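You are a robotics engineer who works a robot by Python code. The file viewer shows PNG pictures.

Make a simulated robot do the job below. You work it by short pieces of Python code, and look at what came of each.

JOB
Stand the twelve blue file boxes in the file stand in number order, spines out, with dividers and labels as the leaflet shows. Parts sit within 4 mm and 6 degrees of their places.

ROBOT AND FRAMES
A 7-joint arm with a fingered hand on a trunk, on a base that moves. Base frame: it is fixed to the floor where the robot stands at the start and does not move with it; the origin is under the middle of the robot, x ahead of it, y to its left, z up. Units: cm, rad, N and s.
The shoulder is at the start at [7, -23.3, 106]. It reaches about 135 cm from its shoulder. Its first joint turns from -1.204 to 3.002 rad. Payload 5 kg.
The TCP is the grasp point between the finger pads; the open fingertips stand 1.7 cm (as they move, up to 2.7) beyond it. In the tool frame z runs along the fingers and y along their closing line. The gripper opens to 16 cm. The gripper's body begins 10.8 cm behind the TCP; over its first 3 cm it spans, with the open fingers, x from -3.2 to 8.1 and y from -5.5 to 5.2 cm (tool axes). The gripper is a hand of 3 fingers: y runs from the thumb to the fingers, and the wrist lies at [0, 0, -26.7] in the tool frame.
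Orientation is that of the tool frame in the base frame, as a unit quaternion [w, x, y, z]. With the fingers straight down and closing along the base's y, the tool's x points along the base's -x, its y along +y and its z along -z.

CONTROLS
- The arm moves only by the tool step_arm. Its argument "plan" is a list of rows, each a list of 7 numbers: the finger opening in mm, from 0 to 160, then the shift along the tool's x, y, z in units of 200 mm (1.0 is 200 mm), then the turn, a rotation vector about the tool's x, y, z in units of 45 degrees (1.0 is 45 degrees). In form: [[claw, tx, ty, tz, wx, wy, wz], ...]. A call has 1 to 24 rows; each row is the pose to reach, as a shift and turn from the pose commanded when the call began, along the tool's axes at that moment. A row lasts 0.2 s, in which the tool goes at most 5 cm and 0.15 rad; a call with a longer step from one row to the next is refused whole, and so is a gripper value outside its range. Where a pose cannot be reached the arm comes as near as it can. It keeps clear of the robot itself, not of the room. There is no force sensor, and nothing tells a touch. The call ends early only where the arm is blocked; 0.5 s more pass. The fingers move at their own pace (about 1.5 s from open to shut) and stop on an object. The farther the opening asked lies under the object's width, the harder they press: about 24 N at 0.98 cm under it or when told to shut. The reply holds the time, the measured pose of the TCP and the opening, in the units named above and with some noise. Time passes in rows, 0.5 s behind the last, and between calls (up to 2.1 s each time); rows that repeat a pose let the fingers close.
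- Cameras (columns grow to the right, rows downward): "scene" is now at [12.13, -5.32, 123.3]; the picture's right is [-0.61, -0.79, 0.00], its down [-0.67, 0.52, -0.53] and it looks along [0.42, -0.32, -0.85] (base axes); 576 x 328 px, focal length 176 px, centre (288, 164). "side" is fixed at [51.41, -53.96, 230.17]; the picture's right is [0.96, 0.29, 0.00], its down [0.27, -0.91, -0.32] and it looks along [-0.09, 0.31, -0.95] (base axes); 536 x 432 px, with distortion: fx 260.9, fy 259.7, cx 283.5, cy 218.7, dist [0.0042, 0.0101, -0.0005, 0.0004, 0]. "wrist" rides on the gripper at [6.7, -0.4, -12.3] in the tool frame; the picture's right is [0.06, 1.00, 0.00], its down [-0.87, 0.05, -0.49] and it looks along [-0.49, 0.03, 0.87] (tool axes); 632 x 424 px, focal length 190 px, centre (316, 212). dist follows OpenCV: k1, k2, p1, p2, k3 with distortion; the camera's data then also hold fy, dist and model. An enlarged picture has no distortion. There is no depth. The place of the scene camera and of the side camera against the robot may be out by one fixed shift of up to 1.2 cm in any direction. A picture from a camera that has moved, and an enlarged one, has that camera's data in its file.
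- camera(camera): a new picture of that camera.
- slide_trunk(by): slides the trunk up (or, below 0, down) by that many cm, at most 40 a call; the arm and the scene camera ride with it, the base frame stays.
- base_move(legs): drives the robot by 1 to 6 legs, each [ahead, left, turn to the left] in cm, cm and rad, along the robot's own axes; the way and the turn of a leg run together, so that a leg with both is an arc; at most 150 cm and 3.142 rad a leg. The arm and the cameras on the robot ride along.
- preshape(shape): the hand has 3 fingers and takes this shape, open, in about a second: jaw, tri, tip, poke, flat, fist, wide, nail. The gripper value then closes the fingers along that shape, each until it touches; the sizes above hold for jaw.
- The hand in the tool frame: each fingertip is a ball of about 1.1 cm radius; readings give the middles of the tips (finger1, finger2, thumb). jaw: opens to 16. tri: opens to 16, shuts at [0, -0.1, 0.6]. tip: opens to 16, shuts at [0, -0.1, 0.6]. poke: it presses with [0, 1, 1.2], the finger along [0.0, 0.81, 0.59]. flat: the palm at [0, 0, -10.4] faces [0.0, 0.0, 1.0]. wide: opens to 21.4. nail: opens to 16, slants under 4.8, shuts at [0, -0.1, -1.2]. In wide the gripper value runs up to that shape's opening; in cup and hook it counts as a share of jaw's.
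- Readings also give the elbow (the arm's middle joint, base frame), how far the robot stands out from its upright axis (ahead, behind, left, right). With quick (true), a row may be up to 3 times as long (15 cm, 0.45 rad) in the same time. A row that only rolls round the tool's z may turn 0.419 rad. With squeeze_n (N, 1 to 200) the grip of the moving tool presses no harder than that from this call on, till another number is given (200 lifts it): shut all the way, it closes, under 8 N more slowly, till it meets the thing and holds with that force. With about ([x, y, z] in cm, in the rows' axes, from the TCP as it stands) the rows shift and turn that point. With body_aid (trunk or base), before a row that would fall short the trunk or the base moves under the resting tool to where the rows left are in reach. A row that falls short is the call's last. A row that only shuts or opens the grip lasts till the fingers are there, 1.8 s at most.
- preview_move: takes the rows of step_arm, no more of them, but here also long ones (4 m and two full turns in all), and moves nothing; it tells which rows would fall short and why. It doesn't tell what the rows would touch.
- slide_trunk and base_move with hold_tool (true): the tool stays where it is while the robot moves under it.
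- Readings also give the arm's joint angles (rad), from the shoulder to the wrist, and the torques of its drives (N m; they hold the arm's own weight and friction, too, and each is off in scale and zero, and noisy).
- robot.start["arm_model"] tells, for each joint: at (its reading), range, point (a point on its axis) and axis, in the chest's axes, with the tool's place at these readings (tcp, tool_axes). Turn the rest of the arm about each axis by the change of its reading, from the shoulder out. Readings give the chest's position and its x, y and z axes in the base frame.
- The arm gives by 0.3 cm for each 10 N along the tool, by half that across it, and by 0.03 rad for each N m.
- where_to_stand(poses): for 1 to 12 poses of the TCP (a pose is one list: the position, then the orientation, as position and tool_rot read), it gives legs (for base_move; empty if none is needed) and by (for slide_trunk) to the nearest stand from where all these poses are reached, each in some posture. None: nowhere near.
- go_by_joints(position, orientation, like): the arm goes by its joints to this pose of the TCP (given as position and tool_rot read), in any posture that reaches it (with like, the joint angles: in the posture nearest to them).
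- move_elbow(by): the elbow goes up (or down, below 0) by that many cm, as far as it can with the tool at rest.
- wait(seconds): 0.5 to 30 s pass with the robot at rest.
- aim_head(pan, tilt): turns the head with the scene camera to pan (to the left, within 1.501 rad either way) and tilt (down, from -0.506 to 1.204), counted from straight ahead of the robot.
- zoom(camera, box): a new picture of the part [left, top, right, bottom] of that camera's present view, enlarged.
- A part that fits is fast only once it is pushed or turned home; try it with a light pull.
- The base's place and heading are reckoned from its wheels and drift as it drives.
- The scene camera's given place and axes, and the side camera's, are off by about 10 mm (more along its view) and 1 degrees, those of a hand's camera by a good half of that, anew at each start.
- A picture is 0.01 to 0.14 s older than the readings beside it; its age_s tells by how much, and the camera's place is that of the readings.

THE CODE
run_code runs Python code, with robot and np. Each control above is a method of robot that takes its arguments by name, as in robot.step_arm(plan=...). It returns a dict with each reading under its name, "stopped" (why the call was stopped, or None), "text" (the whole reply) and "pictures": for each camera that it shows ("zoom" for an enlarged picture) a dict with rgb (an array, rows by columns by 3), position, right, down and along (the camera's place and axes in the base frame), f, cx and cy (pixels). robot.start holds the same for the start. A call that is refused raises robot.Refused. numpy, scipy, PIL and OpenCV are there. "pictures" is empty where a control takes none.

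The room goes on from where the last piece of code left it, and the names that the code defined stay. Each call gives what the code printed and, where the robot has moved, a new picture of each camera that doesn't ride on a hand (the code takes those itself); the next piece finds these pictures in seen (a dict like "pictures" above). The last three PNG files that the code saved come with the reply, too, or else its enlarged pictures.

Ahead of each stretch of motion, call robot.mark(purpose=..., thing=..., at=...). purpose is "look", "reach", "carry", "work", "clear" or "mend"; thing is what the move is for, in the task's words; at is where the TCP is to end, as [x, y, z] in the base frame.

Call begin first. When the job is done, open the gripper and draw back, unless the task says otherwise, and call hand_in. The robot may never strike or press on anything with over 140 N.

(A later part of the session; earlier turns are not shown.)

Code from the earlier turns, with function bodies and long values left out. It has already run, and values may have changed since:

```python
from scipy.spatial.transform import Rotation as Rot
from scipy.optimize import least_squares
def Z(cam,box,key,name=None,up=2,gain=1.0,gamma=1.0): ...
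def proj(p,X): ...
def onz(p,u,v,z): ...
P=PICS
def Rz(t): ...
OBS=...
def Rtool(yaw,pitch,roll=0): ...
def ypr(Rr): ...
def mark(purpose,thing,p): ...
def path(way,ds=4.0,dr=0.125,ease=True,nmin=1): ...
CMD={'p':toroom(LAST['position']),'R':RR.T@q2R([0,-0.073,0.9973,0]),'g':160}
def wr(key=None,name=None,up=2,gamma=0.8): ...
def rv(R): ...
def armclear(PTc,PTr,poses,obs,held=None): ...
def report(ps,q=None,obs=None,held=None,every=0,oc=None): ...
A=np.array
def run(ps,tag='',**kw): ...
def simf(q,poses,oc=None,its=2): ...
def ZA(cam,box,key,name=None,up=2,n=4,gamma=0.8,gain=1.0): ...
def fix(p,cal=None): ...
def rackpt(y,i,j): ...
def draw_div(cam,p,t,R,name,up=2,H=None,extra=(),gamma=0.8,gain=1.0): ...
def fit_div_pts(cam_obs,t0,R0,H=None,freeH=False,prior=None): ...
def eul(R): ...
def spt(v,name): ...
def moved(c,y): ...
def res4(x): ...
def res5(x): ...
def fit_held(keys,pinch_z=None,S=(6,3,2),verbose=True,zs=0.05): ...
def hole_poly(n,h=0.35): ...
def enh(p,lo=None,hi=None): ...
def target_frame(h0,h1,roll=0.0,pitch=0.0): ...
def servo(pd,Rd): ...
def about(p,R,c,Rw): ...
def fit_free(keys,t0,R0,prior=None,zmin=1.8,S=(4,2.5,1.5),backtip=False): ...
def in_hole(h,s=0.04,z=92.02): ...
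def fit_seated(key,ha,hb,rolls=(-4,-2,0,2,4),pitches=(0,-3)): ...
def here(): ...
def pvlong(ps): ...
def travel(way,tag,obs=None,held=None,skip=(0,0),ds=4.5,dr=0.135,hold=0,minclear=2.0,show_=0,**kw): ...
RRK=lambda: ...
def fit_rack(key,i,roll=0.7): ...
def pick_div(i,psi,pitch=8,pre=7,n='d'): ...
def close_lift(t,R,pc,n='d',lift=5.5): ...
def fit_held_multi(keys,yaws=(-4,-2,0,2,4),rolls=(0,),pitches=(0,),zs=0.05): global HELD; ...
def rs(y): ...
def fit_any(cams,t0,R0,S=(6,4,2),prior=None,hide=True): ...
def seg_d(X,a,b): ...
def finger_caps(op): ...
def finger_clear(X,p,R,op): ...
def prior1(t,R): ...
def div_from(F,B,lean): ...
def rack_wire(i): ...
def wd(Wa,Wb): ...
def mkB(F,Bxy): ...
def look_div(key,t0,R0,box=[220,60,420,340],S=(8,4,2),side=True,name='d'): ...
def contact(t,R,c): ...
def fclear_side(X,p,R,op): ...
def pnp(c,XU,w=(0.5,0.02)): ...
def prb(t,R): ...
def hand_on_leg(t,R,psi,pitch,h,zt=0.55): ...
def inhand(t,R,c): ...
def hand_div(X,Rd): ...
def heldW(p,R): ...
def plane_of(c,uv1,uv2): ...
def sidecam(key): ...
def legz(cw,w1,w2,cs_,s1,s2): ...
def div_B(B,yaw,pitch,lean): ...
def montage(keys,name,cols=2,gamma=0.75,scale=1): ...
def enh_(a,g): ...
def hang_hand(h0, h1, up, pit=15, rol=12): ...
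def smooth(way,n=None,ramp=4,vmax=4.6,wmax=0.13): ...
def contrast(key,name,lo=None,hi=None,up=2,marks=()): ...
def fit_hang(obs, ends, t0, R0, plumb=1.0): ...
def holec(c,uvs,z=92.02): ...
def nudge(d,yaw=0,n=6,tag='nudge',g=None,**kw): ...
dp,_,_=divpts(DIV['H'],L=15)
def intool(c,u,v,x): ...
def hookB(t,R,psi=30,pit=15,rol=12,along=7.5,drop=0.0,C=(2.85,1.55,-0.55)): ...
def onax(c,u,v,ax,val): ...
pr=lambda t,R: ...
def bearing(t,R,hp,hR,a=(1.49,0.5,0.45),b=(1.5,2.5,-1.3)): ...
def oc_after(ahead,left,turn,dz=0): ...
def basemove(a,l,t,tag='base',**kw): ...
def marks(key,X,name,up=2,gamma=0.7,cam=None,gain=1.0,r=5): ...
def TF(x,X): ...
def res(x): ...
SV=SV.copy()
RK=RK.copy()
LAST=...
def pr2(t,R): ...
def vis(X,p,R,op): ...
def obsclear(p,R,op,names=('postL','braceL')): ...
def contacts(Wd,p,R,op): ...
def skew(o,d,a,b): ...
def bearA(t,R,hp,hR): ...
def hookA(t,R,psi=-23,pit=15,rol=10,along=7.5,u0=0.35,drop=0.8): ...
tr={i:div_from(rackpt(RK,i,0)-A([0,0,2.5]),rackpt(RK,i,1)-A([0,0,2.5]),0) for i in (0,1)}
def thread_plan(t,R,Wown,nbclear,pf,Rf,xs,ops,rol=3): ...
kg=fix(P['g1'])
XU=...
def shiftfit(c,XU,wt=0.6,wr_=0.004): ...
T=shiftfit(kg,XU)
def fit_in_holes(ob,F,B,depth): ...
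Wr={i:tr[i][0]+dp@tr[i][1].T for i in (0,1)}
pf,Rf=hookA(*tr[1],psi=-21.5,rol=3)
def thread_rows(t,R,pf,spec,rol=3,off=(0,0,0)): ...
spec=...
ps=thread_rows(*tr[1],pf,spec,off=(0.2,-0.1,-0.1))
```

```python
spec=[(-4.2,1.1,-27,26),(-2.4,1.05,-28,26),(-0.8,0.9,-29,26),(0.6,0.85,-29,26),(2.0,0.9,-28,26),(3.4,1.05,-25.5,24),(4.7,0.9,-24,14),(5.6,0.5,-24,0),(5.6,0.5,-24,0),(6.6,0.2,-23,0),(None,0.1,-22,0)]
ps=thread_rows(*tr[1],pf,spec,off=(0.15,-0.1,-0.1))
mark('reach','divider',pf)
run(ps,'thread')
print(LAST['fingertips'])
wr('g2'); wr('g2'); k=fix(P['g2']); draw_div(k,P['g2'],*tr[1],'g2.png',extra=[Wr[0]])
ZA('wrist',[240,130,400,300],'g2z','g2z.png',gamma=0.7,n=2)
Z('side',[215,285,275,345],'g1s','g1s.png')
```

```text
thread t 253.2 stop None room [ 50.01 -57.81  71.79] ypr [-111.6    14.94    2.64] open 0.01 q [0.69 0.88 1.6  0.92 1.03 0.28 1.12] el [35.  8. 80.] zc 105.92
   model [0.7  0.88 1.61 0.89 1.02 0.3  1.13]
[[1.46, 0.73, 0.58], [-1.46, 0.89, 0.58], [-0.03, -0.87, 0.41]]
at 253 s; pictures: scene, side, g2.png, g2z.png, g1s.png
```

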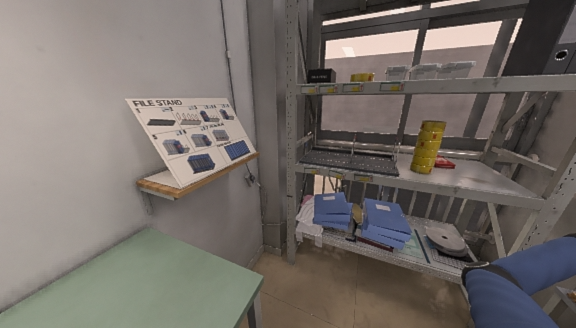

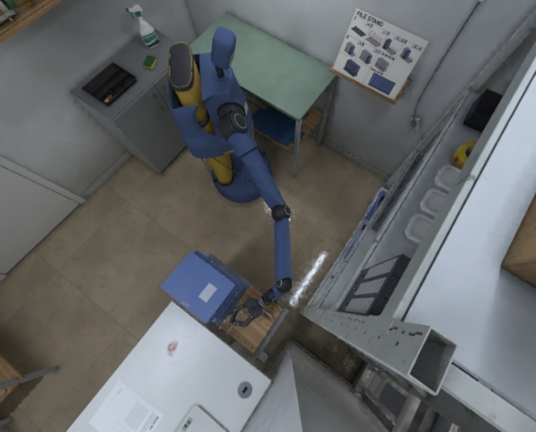

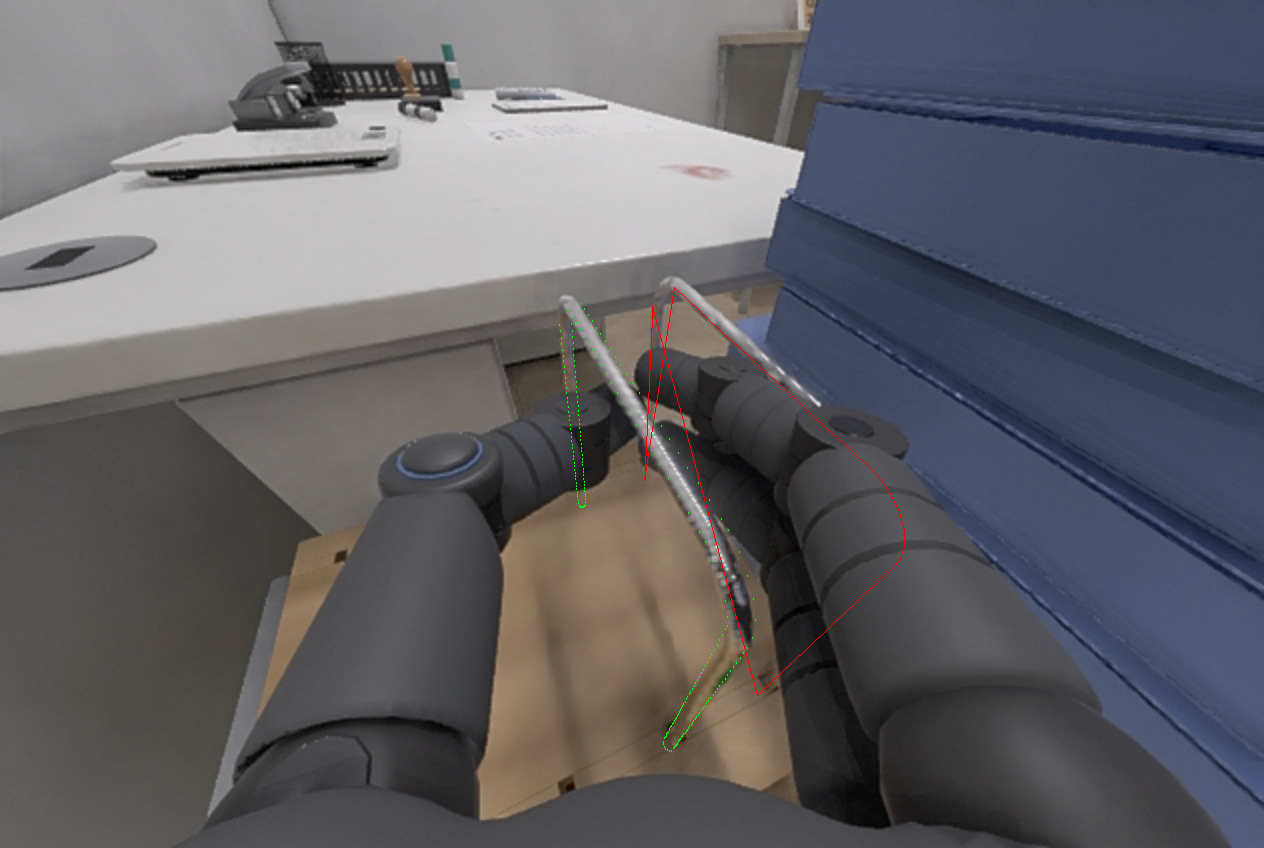

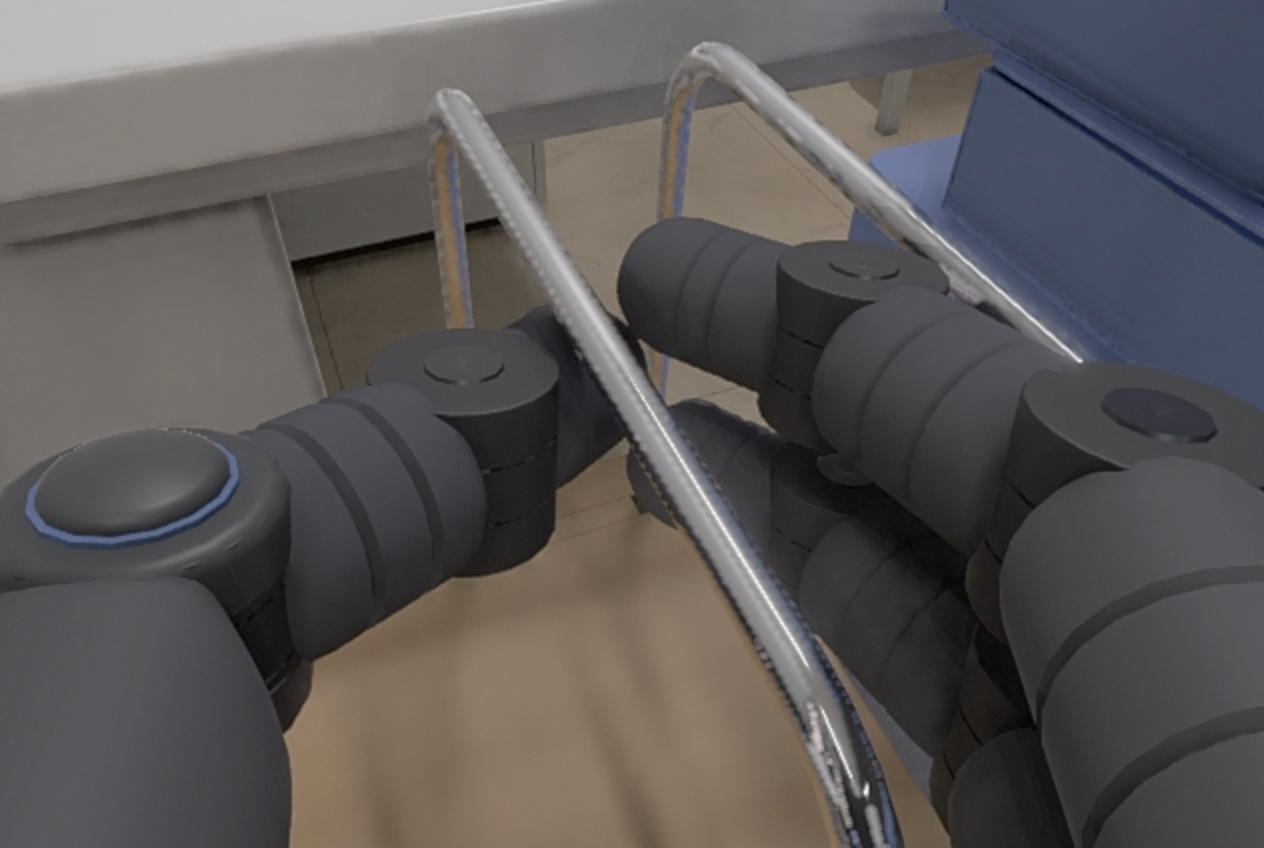

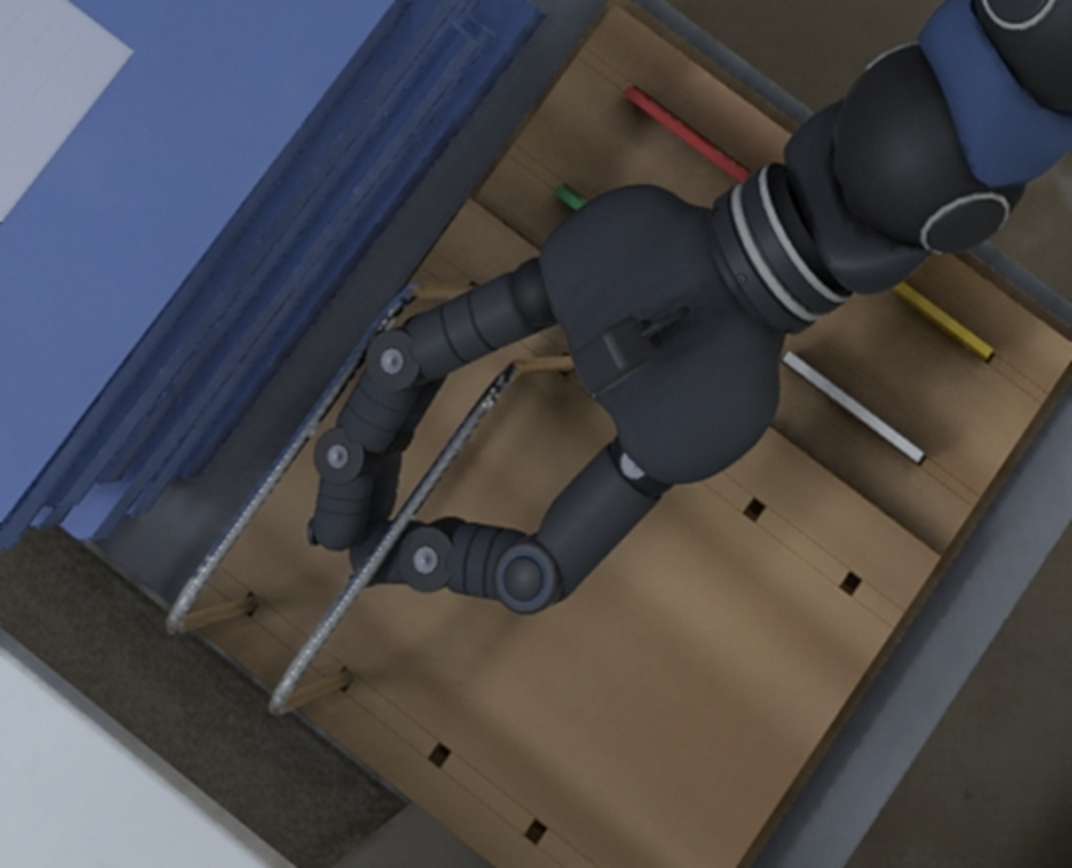

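```python
LAST=robot.wait(seconds=0.5); print(LAST['fingertips'])
wr('g2'); wr('g2'); k=fix(P['g2']); ZA('wrist',[240,130,400,300],'g2z','g2z.png',gamma=0.7,n=2); kz=fix(P['g2z'])
T=shiftfit(k,[(rackpt(RK,0,0),(768,682)),(rackpt(RK,1,0),(677,727)),(rackpt(RK,2,0),(567,786)),(rackpt(RK,4,1),(341,556))])
ZA('wrist',[300,290,420,400],'g2f','g2f.png',gamma=0.7,n=2)
print('thumb DIP',intool(kz,464,364,1.2),'f1 DIP',intool(kz,864,263,2.65))
```

```text
[[1.5, 0.35, 0.43], [-1.53, 0.41, 0.39], [-0.04, -0.52, 0.23]]
shift [-0.2   0.24 -0.34] [0.03 0.01 0.21] res 1.3
thumb DIP [ 1.2  -2.24 -1.61] f1 DIP [ 2.65  2.64 -1.13]
at 255 s; pictures: scene, side, g2z.png, g2f.png
```

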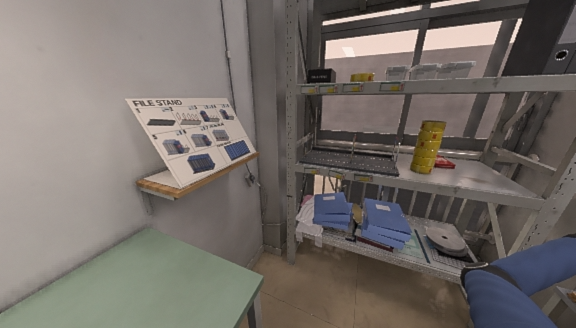

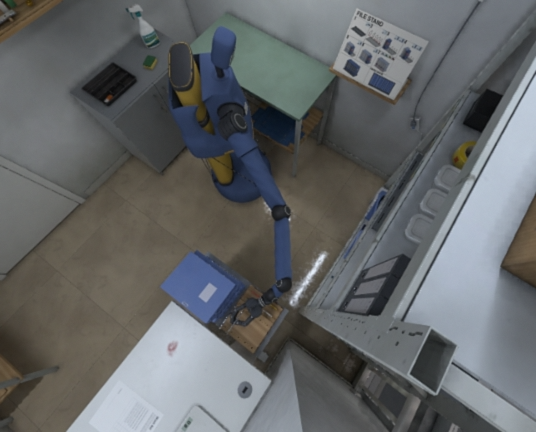

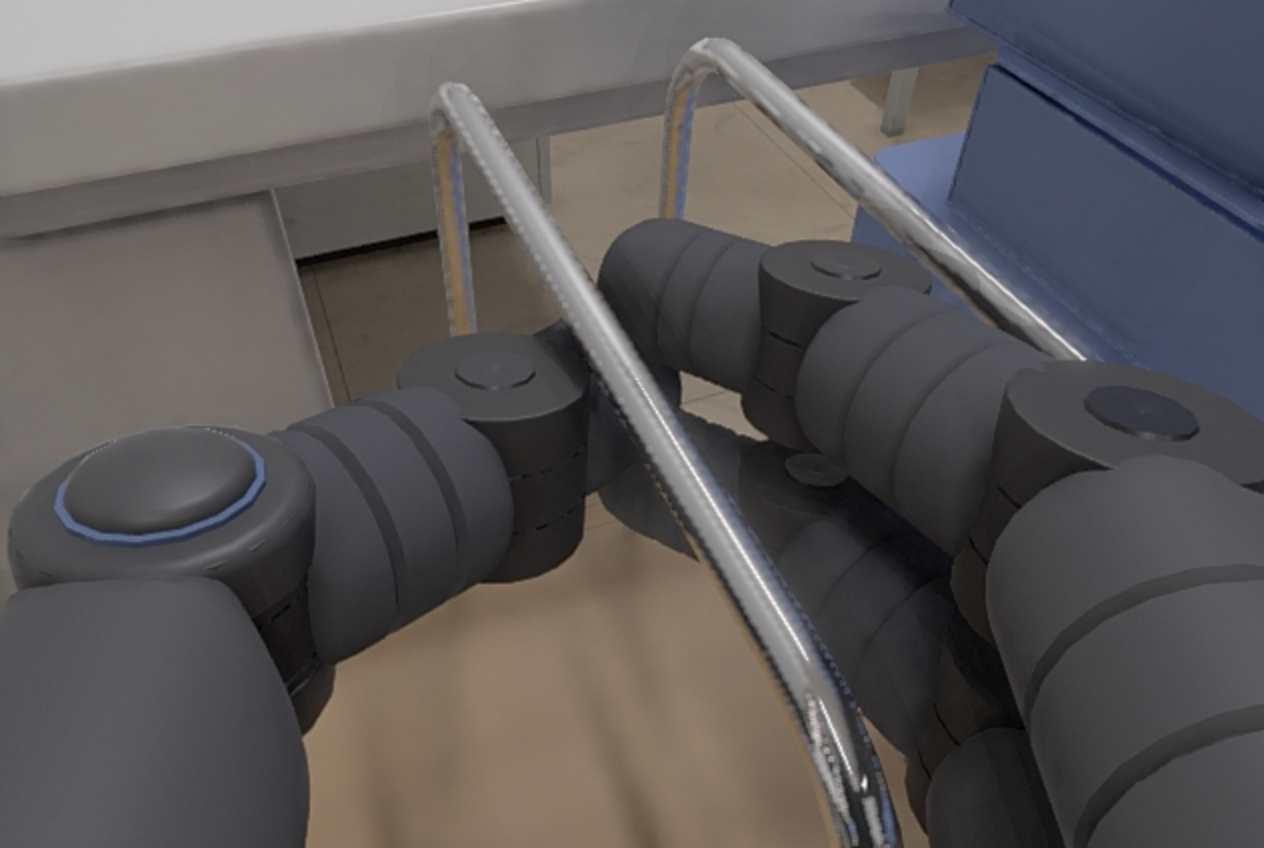

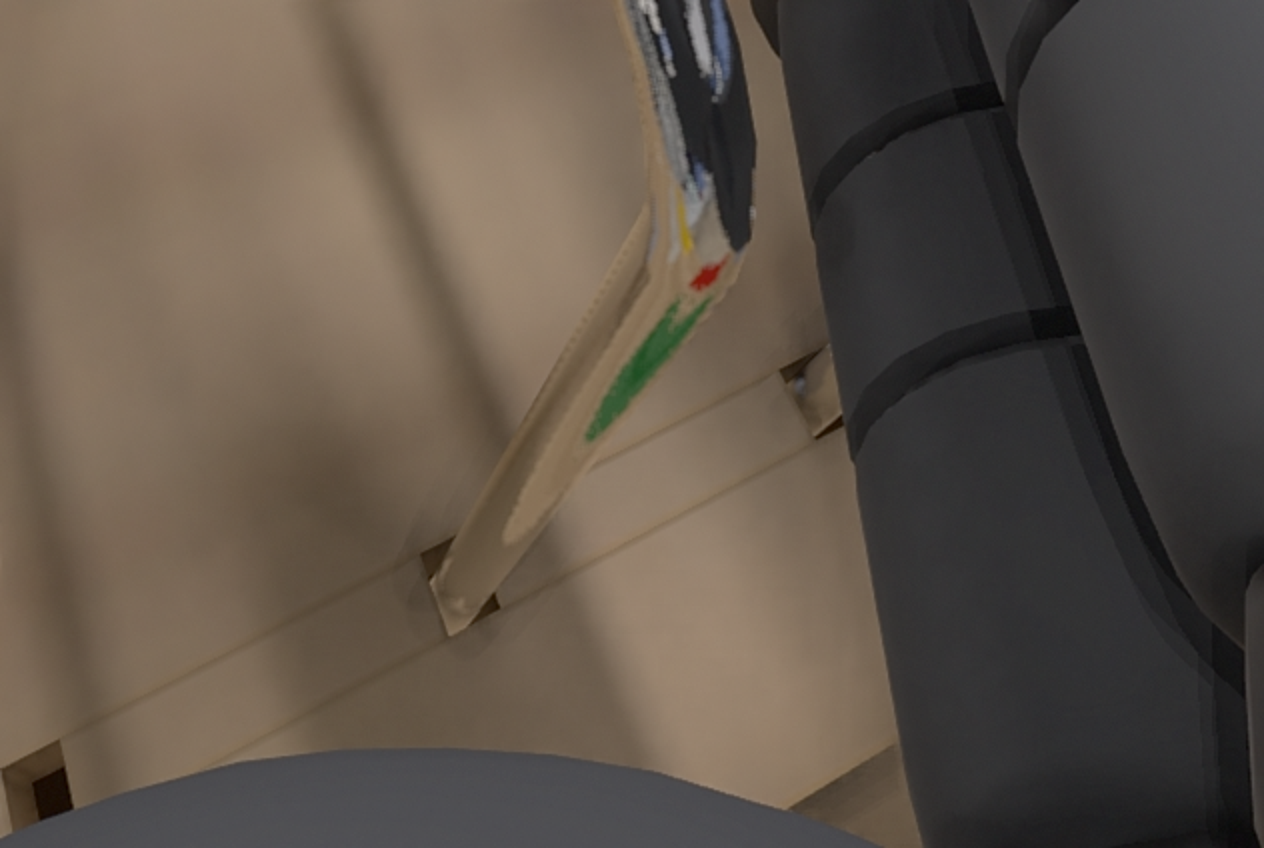

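```python
kf=fix(P['g2f'])
F=onz(kf,(421+500)/4,(553+608)/4,T(rackpt(RK,1,0))[2]); print(F,T(rackpt(RK,1,0)))
tb,Rb=fit_in_holes([(kf,0,655,300),(kf,0,568,430),(kf,0,490,545),(kz,2,485,150),(kz,2,625,375),(kz,2,755,600),(kz,3,448,190),(kz,3,461,320)],F,T(rackpt(RK,1,1)),2.45)
print(intool(kz,496,371,1.2))
TH_A=A([-0.04,-0.48,0.27]); TH_B=A([0,-1.85,-1.75])
print(bearA(tb,Rb,kz['hp'],kz['hR']), kz['hp'], CMD['p'])
Wb=tb+dp@Rb.T; print(contacts(Wb,kz['hp'],kz['hR'],-1.4))
for d in ([0.15,0,0],[0.3,0,0],[0.3,0.2,0]): print(d,bearA(tb,Rb,kz['hp']+A(d),kz['hR']),contacts(Wb,kz['hp']+A(d)+A([0,0,0.5]),kz['hR'],-1.4))
```

```text
[ 51.22 -50.24  59.47] [ 51.17 -50.3   59.47]
[ 51.25 -50.23  57.  ] [-89.1   -0.19   1.29] 1.6
[ 1.2  -1.82 -1.75]
(np.float64(7.482352479689851), np.float64(0.4573549789531436), np.float64(0.514376613003207)) [ 50.14 -57.83  71.72] [ 50.62 -57.84  71.44]
[(0.32, 5, [-1.4, 2.2, -7.2]), (0.32, 6, [1.7, -0.6, -1.4])]
[0.15, 0, 0] (np.float64(7.578990753399237), np.float64(0.3822856006435784), np.float64(0.5615952525905944)) [(-0.12, 6, [1.3, -0.7, -0.7]), (0.11, 0, [1.6, -1.1, 0.2])]
[0.3, 0, 0] (np.float64(7.675629027108626), np.float64(0.3072162223340127), np.float64(0.6088138921779788)) [(-0.07, 6, [1.4, -0.6, -0.7]), (-0.04, 0, [1.6, -1.0, 0.3])]
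[0.3, 0.2, 0] (np.float64(7.477635122068106), np.float64(0.30563768226056576), np.float64(0.6091373826844769)) [(-0.07, 0, [1.5, -0.8, -0.0]), (-0.06, 6, [1.4, -0.6, -0.5])]
at 255 s; pictures: none, as the robot has not moved
```

```python
g0,p0,R0=here()
zs=[0.4,0.9,1.5,2.2,2.9,3.6,4.4,5.3,6.2,6.9,7.3]; xs=[0,0.05,0.2,0.35,0.45,0.5,0.6,0.75,0.9,1.0,1.05]
mark('carry','divider',p0+A([1,0,7.3]))
run([(0,p0+A([x,0,z]),R0) for x,z in zip(xs,zs)],'lift')
wr('g3'); wr('g3','g3.png')
Z('side',[215,285,275,345],'g1s','g1s.png')
```

```text
lift t 257.7 stop None room [ 51.16 -57.86  79.09] ypr [-111.6    14.94    2.64] open 0.01 q [0.77 0.91 1.51 0.96 1.06 0.26 1.04] el [37.  8. 83.] zc 105.92
   model [0.77 0.92 1.5  0.92 1.07 0.27 1.07]
at 258 s; pictures: scene, side, g3.png, g1s.png
```

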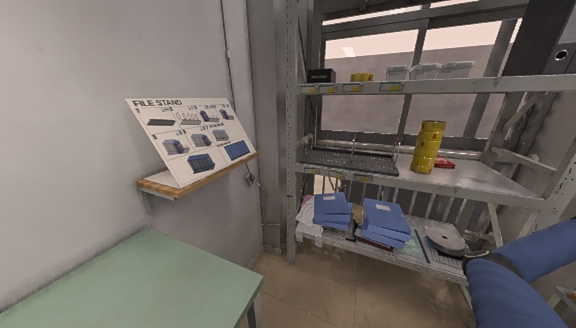

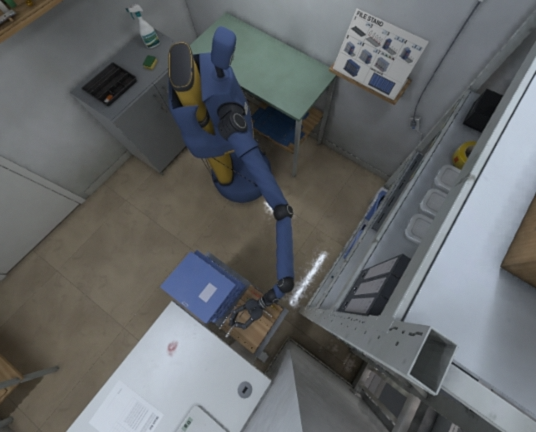

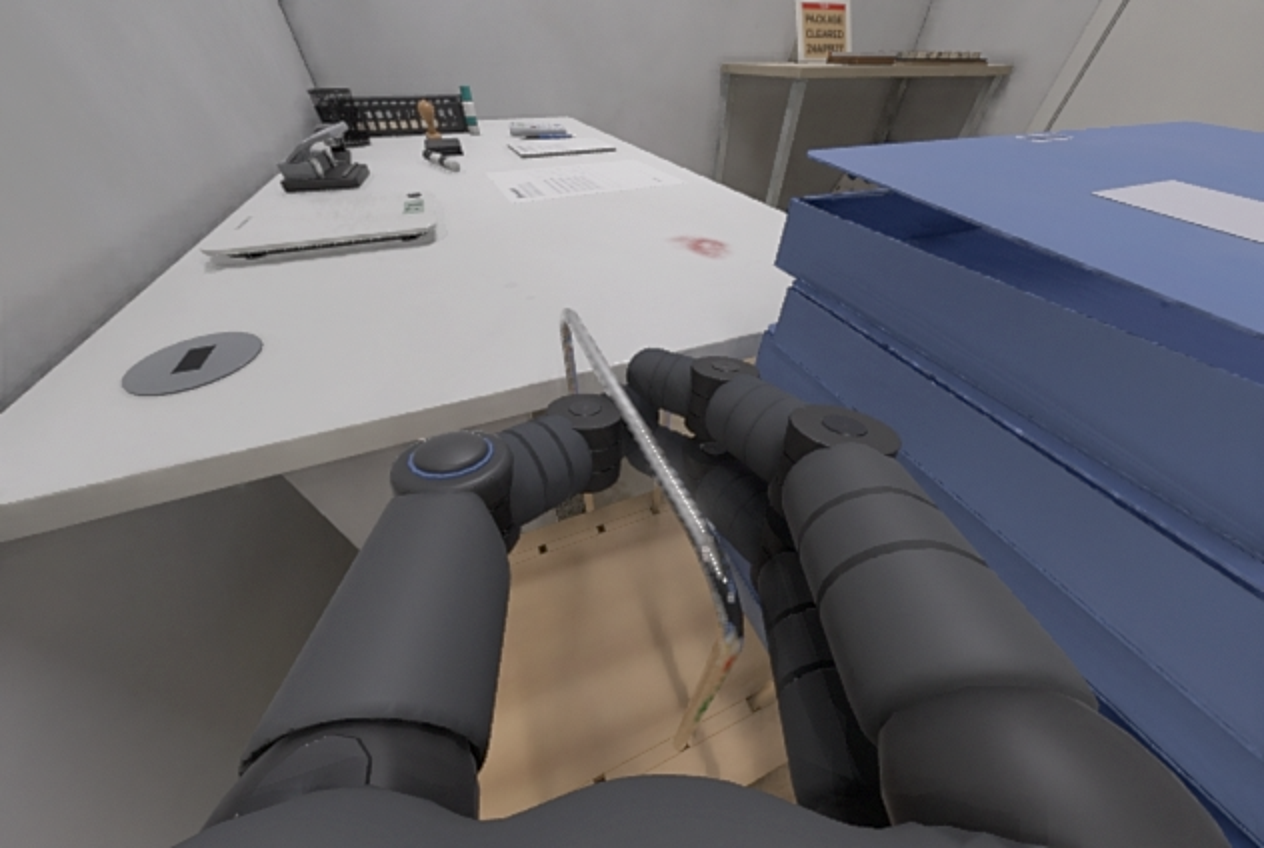

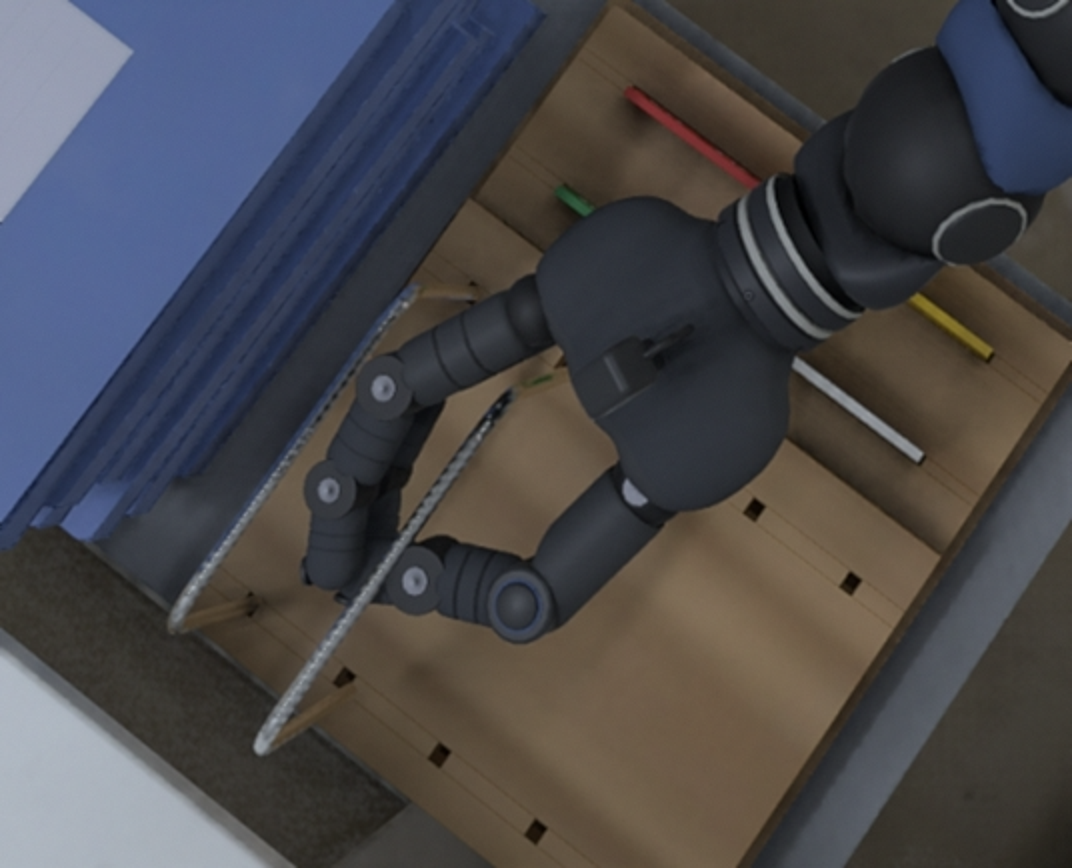

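```python
k=fix(P['g3'])
ob=[(k,2,590,350),(k,2,650,445),(k,2,700,530),(k,0,715,670),(k,0,690,725),(k,3,570,370)]
th,Rhg,o=fit_hang(ob,[(k,'f',680,745),(k,'b',590,511)],tb+A([1,0,6.7]),Rb); print(th,eul(Rhg),o.fun.round(1)); print(bearA(th,Rhg,k['hp'],k['hR']))
barm=TH_A+(TH_B-TH_A)*0.45
def hover_pose(F,B,up,psi,rol,pit=15,link=barm):
    yaw=np.degrees(np.arctan2(*(B-F)[1::-1])); R=Rtool(yaw+psi,pit,rol)
    return (F+B)/2+A([0,0,17.0+up-1.38])-R@link,R
psi=ypr(k['hR'])[0]-eul(Rhg)[0]; print(psi)
p2,R2=hover_pose(spt(SV,'H20')+A([0.45,0.05,0]),spt(SV,'H21')+A([0.45,-0.05,0]),2.2,psi,8); print(p2,ypr(R2))
HELD=((th-k['hp'])@k['hR'],k['hR'].T@Rhg); held=HELD[0]+dp[::4]@HELD[1].T
g0,p0,R0=here()
way=[(0,p0,R0),(0,A([54.5,-46,83]),Rtool(-109,15,5)),(0,A([59,-26,92]),Rtool(-92,15,8)),(0,A([65,2,104]),Rtool(-62,15,8)),(0,A([72,38,110]),Rtool(-32,15,8)),(0,p2+A([-15,-2,2]),Rtool(-22,15,8)),(0,p2,R2)]
ps=smooth(way,ramp=7,vmax=4.5)
O=dict(OBS); O['rack']=([45.9,-66,57],[46.8,-49.8,74.2])
qe=report(ps,every=4,held=held,obs=O)
for n in ('d1','d3','postL','mid'): print(n,round(armclear(*simf(LAST['joint angles'],ps)[2:],ps,{n:O[n]},held)[2][0],1))
```

```text
[ 51.98 -49.8   64.12] [-89.     1.86  -0.25] [-0.5  1.  -0.6 -0.3  0.6  0.2 -0.1 -0.1  0.  -0.1 -0.1  0.1 -0.2 -0.1  0.2  0.2  0.2  0.1  0. ]
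(np.float64(7.254782546589446), np.float64(0.474585023315462), np.float64(0.03540255614979101))
-22.659775426289514
[ 98.69  64.69 109.55] [-21.86  15.     8.  ]
rows 39 q_end [ 1.43 -0.02  0.6   0.77  1.   -0.05  0.9 ] minmarg [1.53 0.16 1.07 0.54 0.24 1.74 1.95] err 0.008 body 7.4 arm 7.0 postL hand 3.0 mid [38, 8]
    [ 52. -57.  79.] [-111.   15.    3.] [0.78 0.9  1.5  0.95 1.06 0.27 1.05] [37.  8. 83.]
    [ 54. -49.  82.] [-110.   15.    4.] [0.83 0.78 1.38 1.13 1.12 0.23 1.  ] [38. 15. 81.]
    [ 57. -34.  89.] [-98.  15.   7.] [0.87 0.54 1.18 1.5  1.15 0.08 0.81] [37. 28. 77.]
    [ 61. -18.  96.] [-83.  15.   8.] [ 0.92  0.36  0.98  1.77  1.18 -0.06  0.59] [35. 39. 76.]
    [ 64.  -2. 103.] [-66.  15.   8.] [ 1.    0.19  0.8   1.93  1.21 -0.17  0.37] [32. 49. 79.]
    [ 67.  15. 107.] [-51.  15.   8.] [ 1.07  0.01  0.66  1.97  1.22 -0.21  0.26] [27. 59. 82.]
    [ 71.  33. 109.] [-37.  15.   8.] [ 1.11 -0.15  0.57  1.92  1.22 -0.24  0.25] [21. 66. 84.]
    [ 75.  50. 111.] [-28.  15.   8.] [ 1.16 -0.23  0.5   1.69  1.2  -0.2   0.4 ] [18. 70. 87.]
    [ 86.  63. 111.] [-22.  15.   8.] [ 1.27 -0.19  0.51  1.27  1.12 -0.17  0.65] [22. 70. 93.]
    [ 97.  65. 110.] [-22.  15.   8.] [ 1.4  -0.05  0.59  0.86  1.02 -0.08  0.86] [ 29.  65. 100.]
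d1 7.2
d3 6.2
postL 7.0
mid 3.0
at 258 s; pictures: none, as the robot has not moved
```

```python
def sweep(way,n=24,ramp=7):
    """one call: n rows along the way with gentle ramps; returns rows and whether they need quick"""
    d=[way[0]]+path(way,ds=0.1,dr=0.0028,ease=False)
    s=np.r_[0,np.cumsum([np.hypot(np.linalg.norm(b[1]-a[1])/4.7,0.7*np.linalg.norm(rv(a[2].T@b[2]))/0.14) for a,b in zip(d,d[1:])])]
    k=np.arange(n)+0.5; e=np.minimum(1,np.minimum(k,n-k)/ramp); v=np.sin(e*np.pi/2)**2*0.8+0.2*e; c=np.cumsum(v)/v.sum()*s[-1]
    ps=[d[int(np.argmin(abs(s-x)))] for x in c]; ps[-1]=d[-1]; pp=[way[0]]+ps
    dl=max(np.linalg.norm(b[1]-a[1]) for a,b in zip(pp,pp[1:])); dw=max(np.linalg.norm(rv(a[2].T@b[2])) for a,b in zip(pp,pp[1:]))
    print('sweep: max step',round(dl,1),round(dw,3)); return ps,bool(dl>4.95 or dw>0.148)
ps,qk=sweep(way,24,7)
qe=report(ps,held=held,obs=O)
mark('carry','divider',p2-A([0,0,3.4]))
run(ps,'carry',quick=qk)
wr('h0'); wr('h0')
print(marks('h0',[spt(SV,n) for n in ('H20','H21')],'h0.png'))
```

```text
sweep: max step 8.9 0.141
rows 24 q_end [ 1.43 -0.02  0.6   0.77  1.01 -0.05  0.9 ] minmarg [1.54 0.17 1.06 0.54 0.23 1.73 1.94] err 0.02 body 7.4 arm 6.9 postL hand 2.8 desk [0, 36]
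carry t 264.0 stop None room [ 98.57  64.79 109.56] ypr [-22.1   15.2    8.19] open 0.01 q [ 1.42 -0.02  0.58  0.81  1.02 -0.07  0.9 ] el [ 30.  64. 101.] zc 105.98
   model [ 1.43 -0.02  0.6   0.77  1.01 -0.05  0.9 ]
[(706.2, 749.2), (605.7, 526.3)]
at 264 s; pictures: scene, side, h0.png
```

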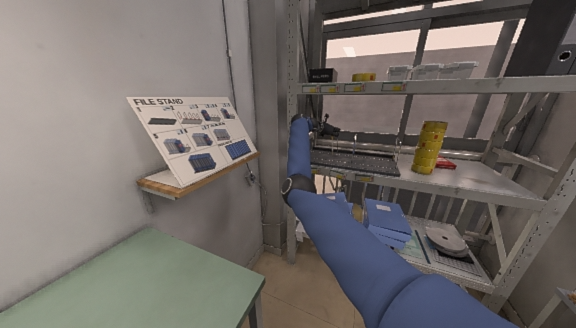

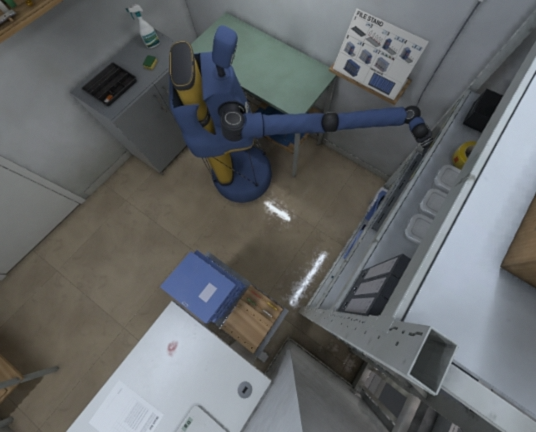

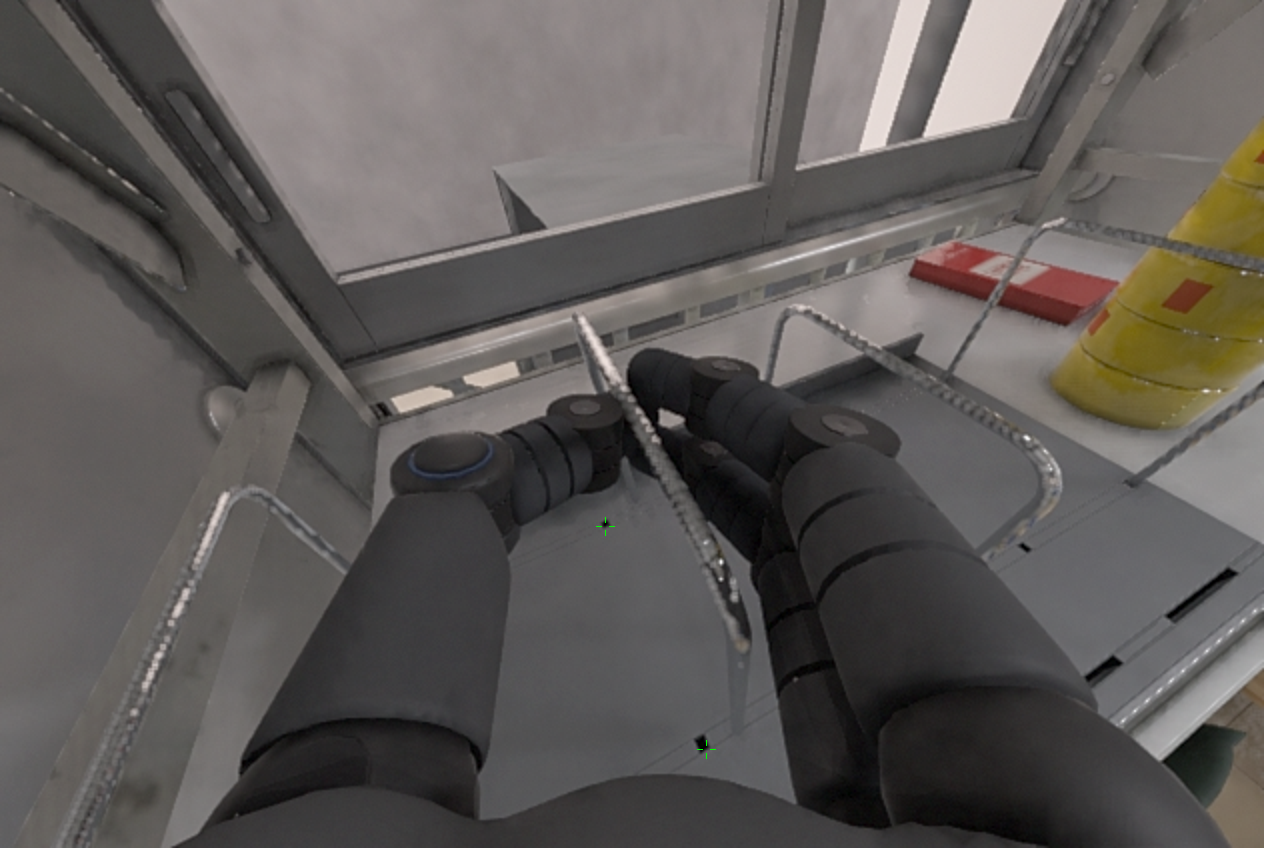

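```python
def sample(boxes,n=4,name='d.png',w0=0.5,gamma=0.6,scale=0.5):
    global LAST
    ks=[[] for b in boxes]
    for i in range(n):
        LAST=robot.wait(seconds=w0+0.1*i)
        robot.zoom(camera='wrist',box=boxes[0])
        for j,b in enumerate(boxes): ZA('wrist',b,'s%d_%d'%(j,i),None,n=1); ks[j].append('s%d_%d'%(j,i))
    montage(sum(ks,[]),name,n,gamma=gamma,scale=scale); print(LAST['time_s'])
LAST=robot.wait(seconds=10)
BF=[325,350,385,390]; BB=[280,240,325,270]
sample([BF,BB])
```

```text
279.9
at 280 s; pictures: scene, side, d.png
```

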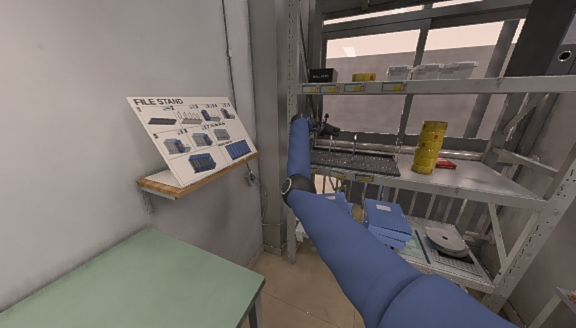

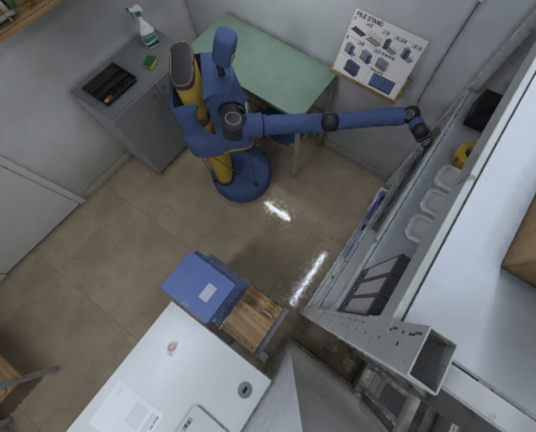

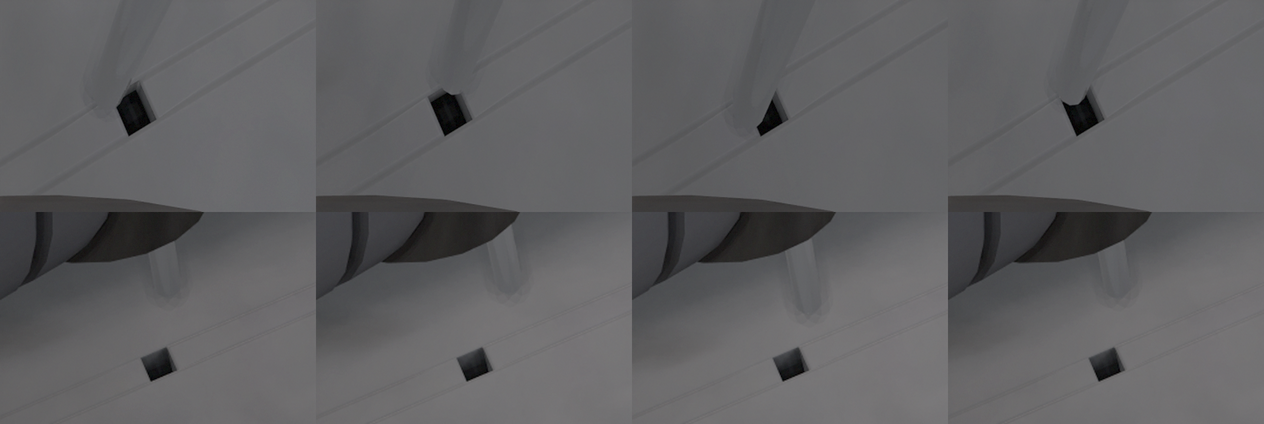

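```python
def tipsolve(kf,kb,uf,ub,hf,hb,link=None,dz=0.0):
    link=barm if link is None else link
    F=onz(kf,*hf,92.02); B=onz(kb,*hb,92.02)
    # the plate's height in this frame from the 15 cm between the holes
    o=A(kf['position']); s=15/np.linalg.norm(B-F); F=o+(F-o)*s; B=o+(B-o)*s
    C=kf['hp']+kf['hR']@link+A([0,0,1.38+dz])
    def mk(x): return onz(kf,*uf,x[0]),onz(kb,*ub,x[1])
    def res(x):
        a,b=mk(x); m=(a+b)/2; e=(b-a)/np.linalg.norm(b-a); up=np.cross(e,np.cross([0,0,1.],e)); up/=np.linalg.norm(up); top=m+up*17.0
        return [(np.linalg.norm(b-a)-15)/0.04,((C-top)@up)/0.2,((C-(m+up*11.24))@A([e[0],e[1],0]))/0.25]
    r=least_squares(res,[94.,94.]); a,b=mk(r.x)
    print('plate z',F[2].round(2),'holes',F[:2].round(2),B[:2].round(2),'hole-tip front',(F-a).round(2),'back',(B-b).round(2),'res',np.round(r.fun,1))
    dy=np.degrees(np.arctan2(*(B-F)[1::-1])-np.arctan2(*(b-a)[1::-1])); d=(F+B-a-b)/2; print('shift',d.round(2),'yaw',round(dy,2)); return d,dy,F,B
d,dy,F2,B2=tipsolve(fix(P['s0_3']),fix(P['s1_3']),(237,178),(354,161),(270,216),(318,304))
```

```text
plate z 91.93 holes [91.  65.9] [106.    66.07] hole-tip front [-0.23 -0.33 -2.04] back [-0.18  0.8  -2.15] res [-0.4  0.8 -1. ]
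shift [-0.21  0.23 -2.1 ] yaw 4.35
at 280 s; pictures: none, as the robot has not moved
```

```python
def adjust(d,yaw,n=13,link=None,tag='align'):
    link=barm if link is None else link
    g0,p0,R0=here(); C=p0+R0@link; ps=[]
    for k in range(1,n+1):
        s=k/n; s=s-np.sin(2*np.pi*s)/(2*np.pi); R=Rz(np.radians(yaw*s))@R0; ps.append((g0,C+A(d)*s-R@link,R))
    return run(ps,tag)
adjust([-0.21,0.23,-1.4],4.3)
LAST=robot.wait(seconds=3)
BF=[335,345,395,385]; BB=[290,238,335,268]
sample([BF,BB])
```

```text
align t 284.9 stop None room [ 98.51  64.95 108.08] ypr [-17.73  15.23   7.71] open 0.01 q [ 1.37 -0.04  0.58  0.92  0.96 -0.17  0.84] el [29. 65. 98.] zc 105.98
   model [ 1.36 -0.03  0.58  0.9   0.95 -0.17  0.85]
291.4
at 292 s; pictures: scene, side, d.png
```

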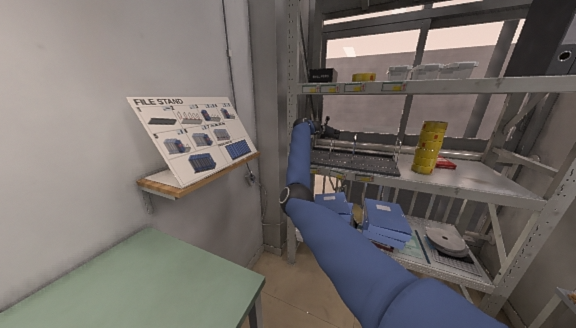

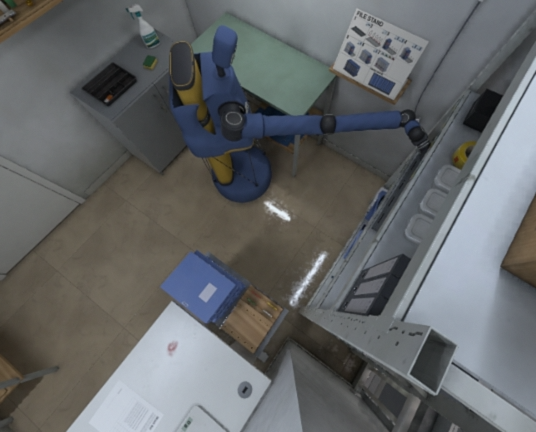

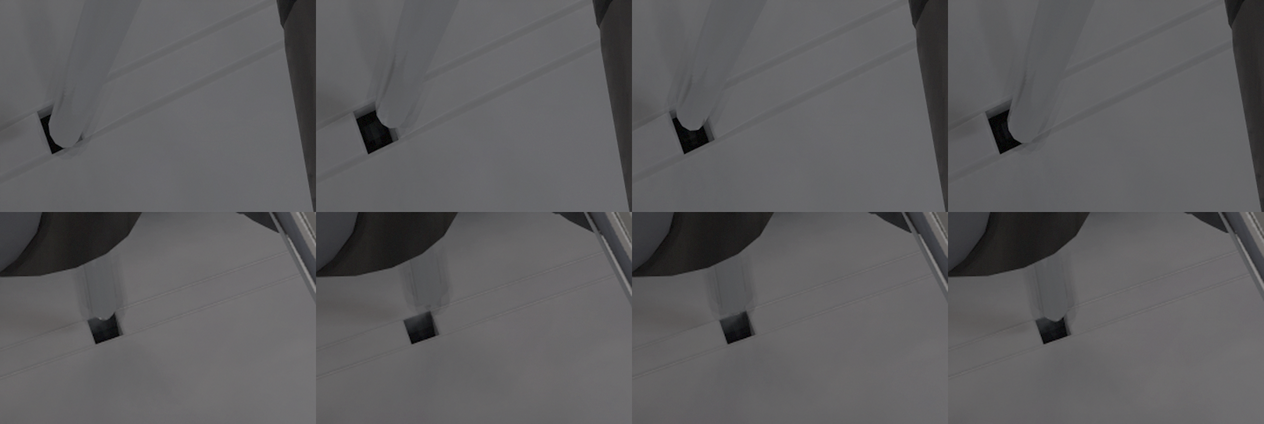

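```python
d,dy,F2,B2=tipsolve(fix(P['s0_3']),fix(P['s1_3']),(140,241),(212,178),(120,256),(212,230))
```

```text
plate z 91.98 holes [90.93 65.88] [105.93  65.99] hole-tip front [ 0.02  0.18 -0.68] back [ 0.02  0.12 -0.99] res [ 0.1 -0.2  0.2]
shift [ 0.02  0.15 -0.83] yaw -0.23
at 292 s; pictures: none, as the robot has not moved
```

```python
g0,p0,R0=here()
ps=[(0,p0+A([0.0,0.16*min(1,k/4),-z]),R0) for k,z in enumerate([0.05,0.12,0.22,0.34,0.46,0.58,0.70,0.82,0.94,1.06,1.2,1.35,1.5],1)]
run(ps,'down')
robot.zoom(camera='wrist',box=BF)
ZA('wrist',BF,'e0',None,n=1); ZA('wrist',BB,'e1',None,n=1); montage(['e0','e1'],'e.png',2,gamma=0.6)
```

```text
down t 296.6 stop None room [ 98.46  65.14 106.48] ypr [-17.8   15.25   7.77] open 0.01 q [ 1.35 -0.04  0.59  0.93  0.95 -0.17  0.85] el [29. 65. 97.] zc 105.98
   model [ 1.35 -0.03  0.59  0.91  0.94 -0.16  0.86]
at 297 s; pictures: scene, side, e.png
```

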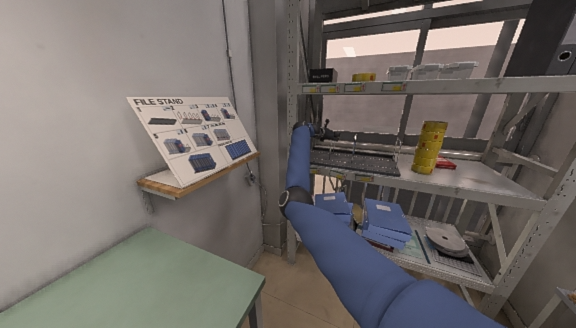

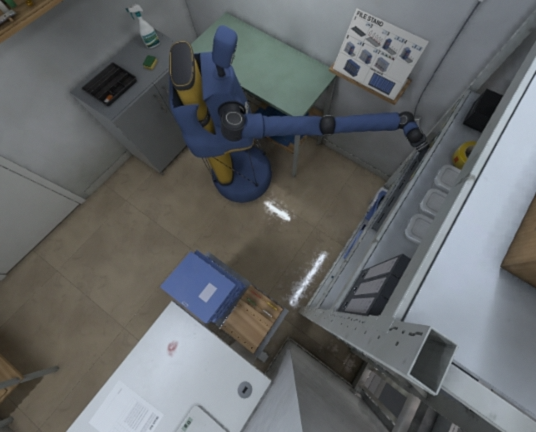

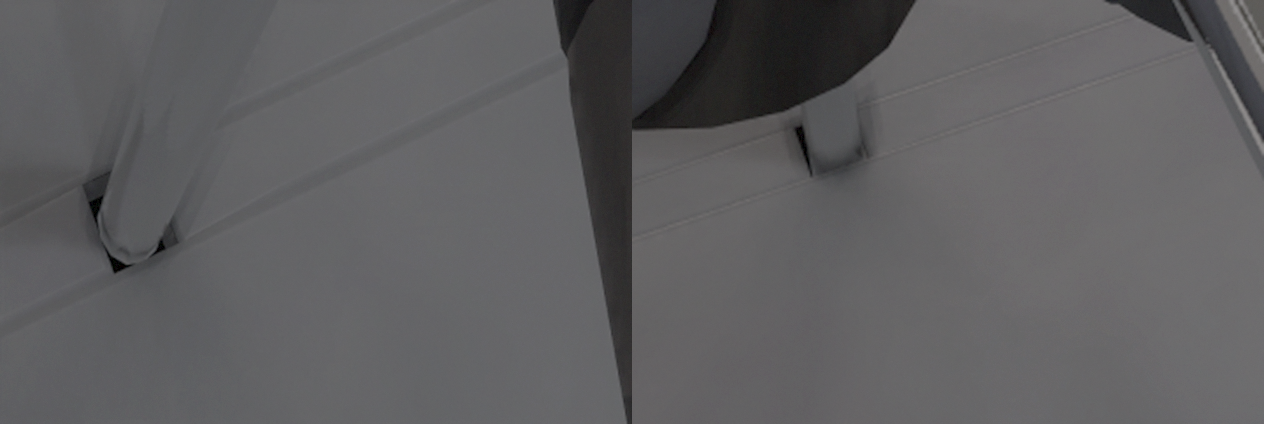

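```python
mark('clear','divider',CMD['p']+A([-11,1.5,-2]))
nudge([0,-0.1,-2.0],0,4,'lower')
wr('h2'); wr('h2'); k=fix(P['h2'])
t2,R2d=div_from(A([*F2[:2],91.0]),A([*B2[:2],91.0]),0); draw_div(k,P['h2'],t2,R2d,'h2.png')
```

```text
lower t 298.2 stop None room [ 98.51  64.88 104.47] ypr [-17.8   15.25   7.77] open 0.01 q [ 1.32 -0.04  0.59  0.94  0.94 -0.16  0.86] el [28. 65. 95.] zc 105.98
   model [ 1.32 -0.04  0.6   0.92  0.93 -0.16  0.87]
at 298 s; pictures: scene, side, h2.png
```

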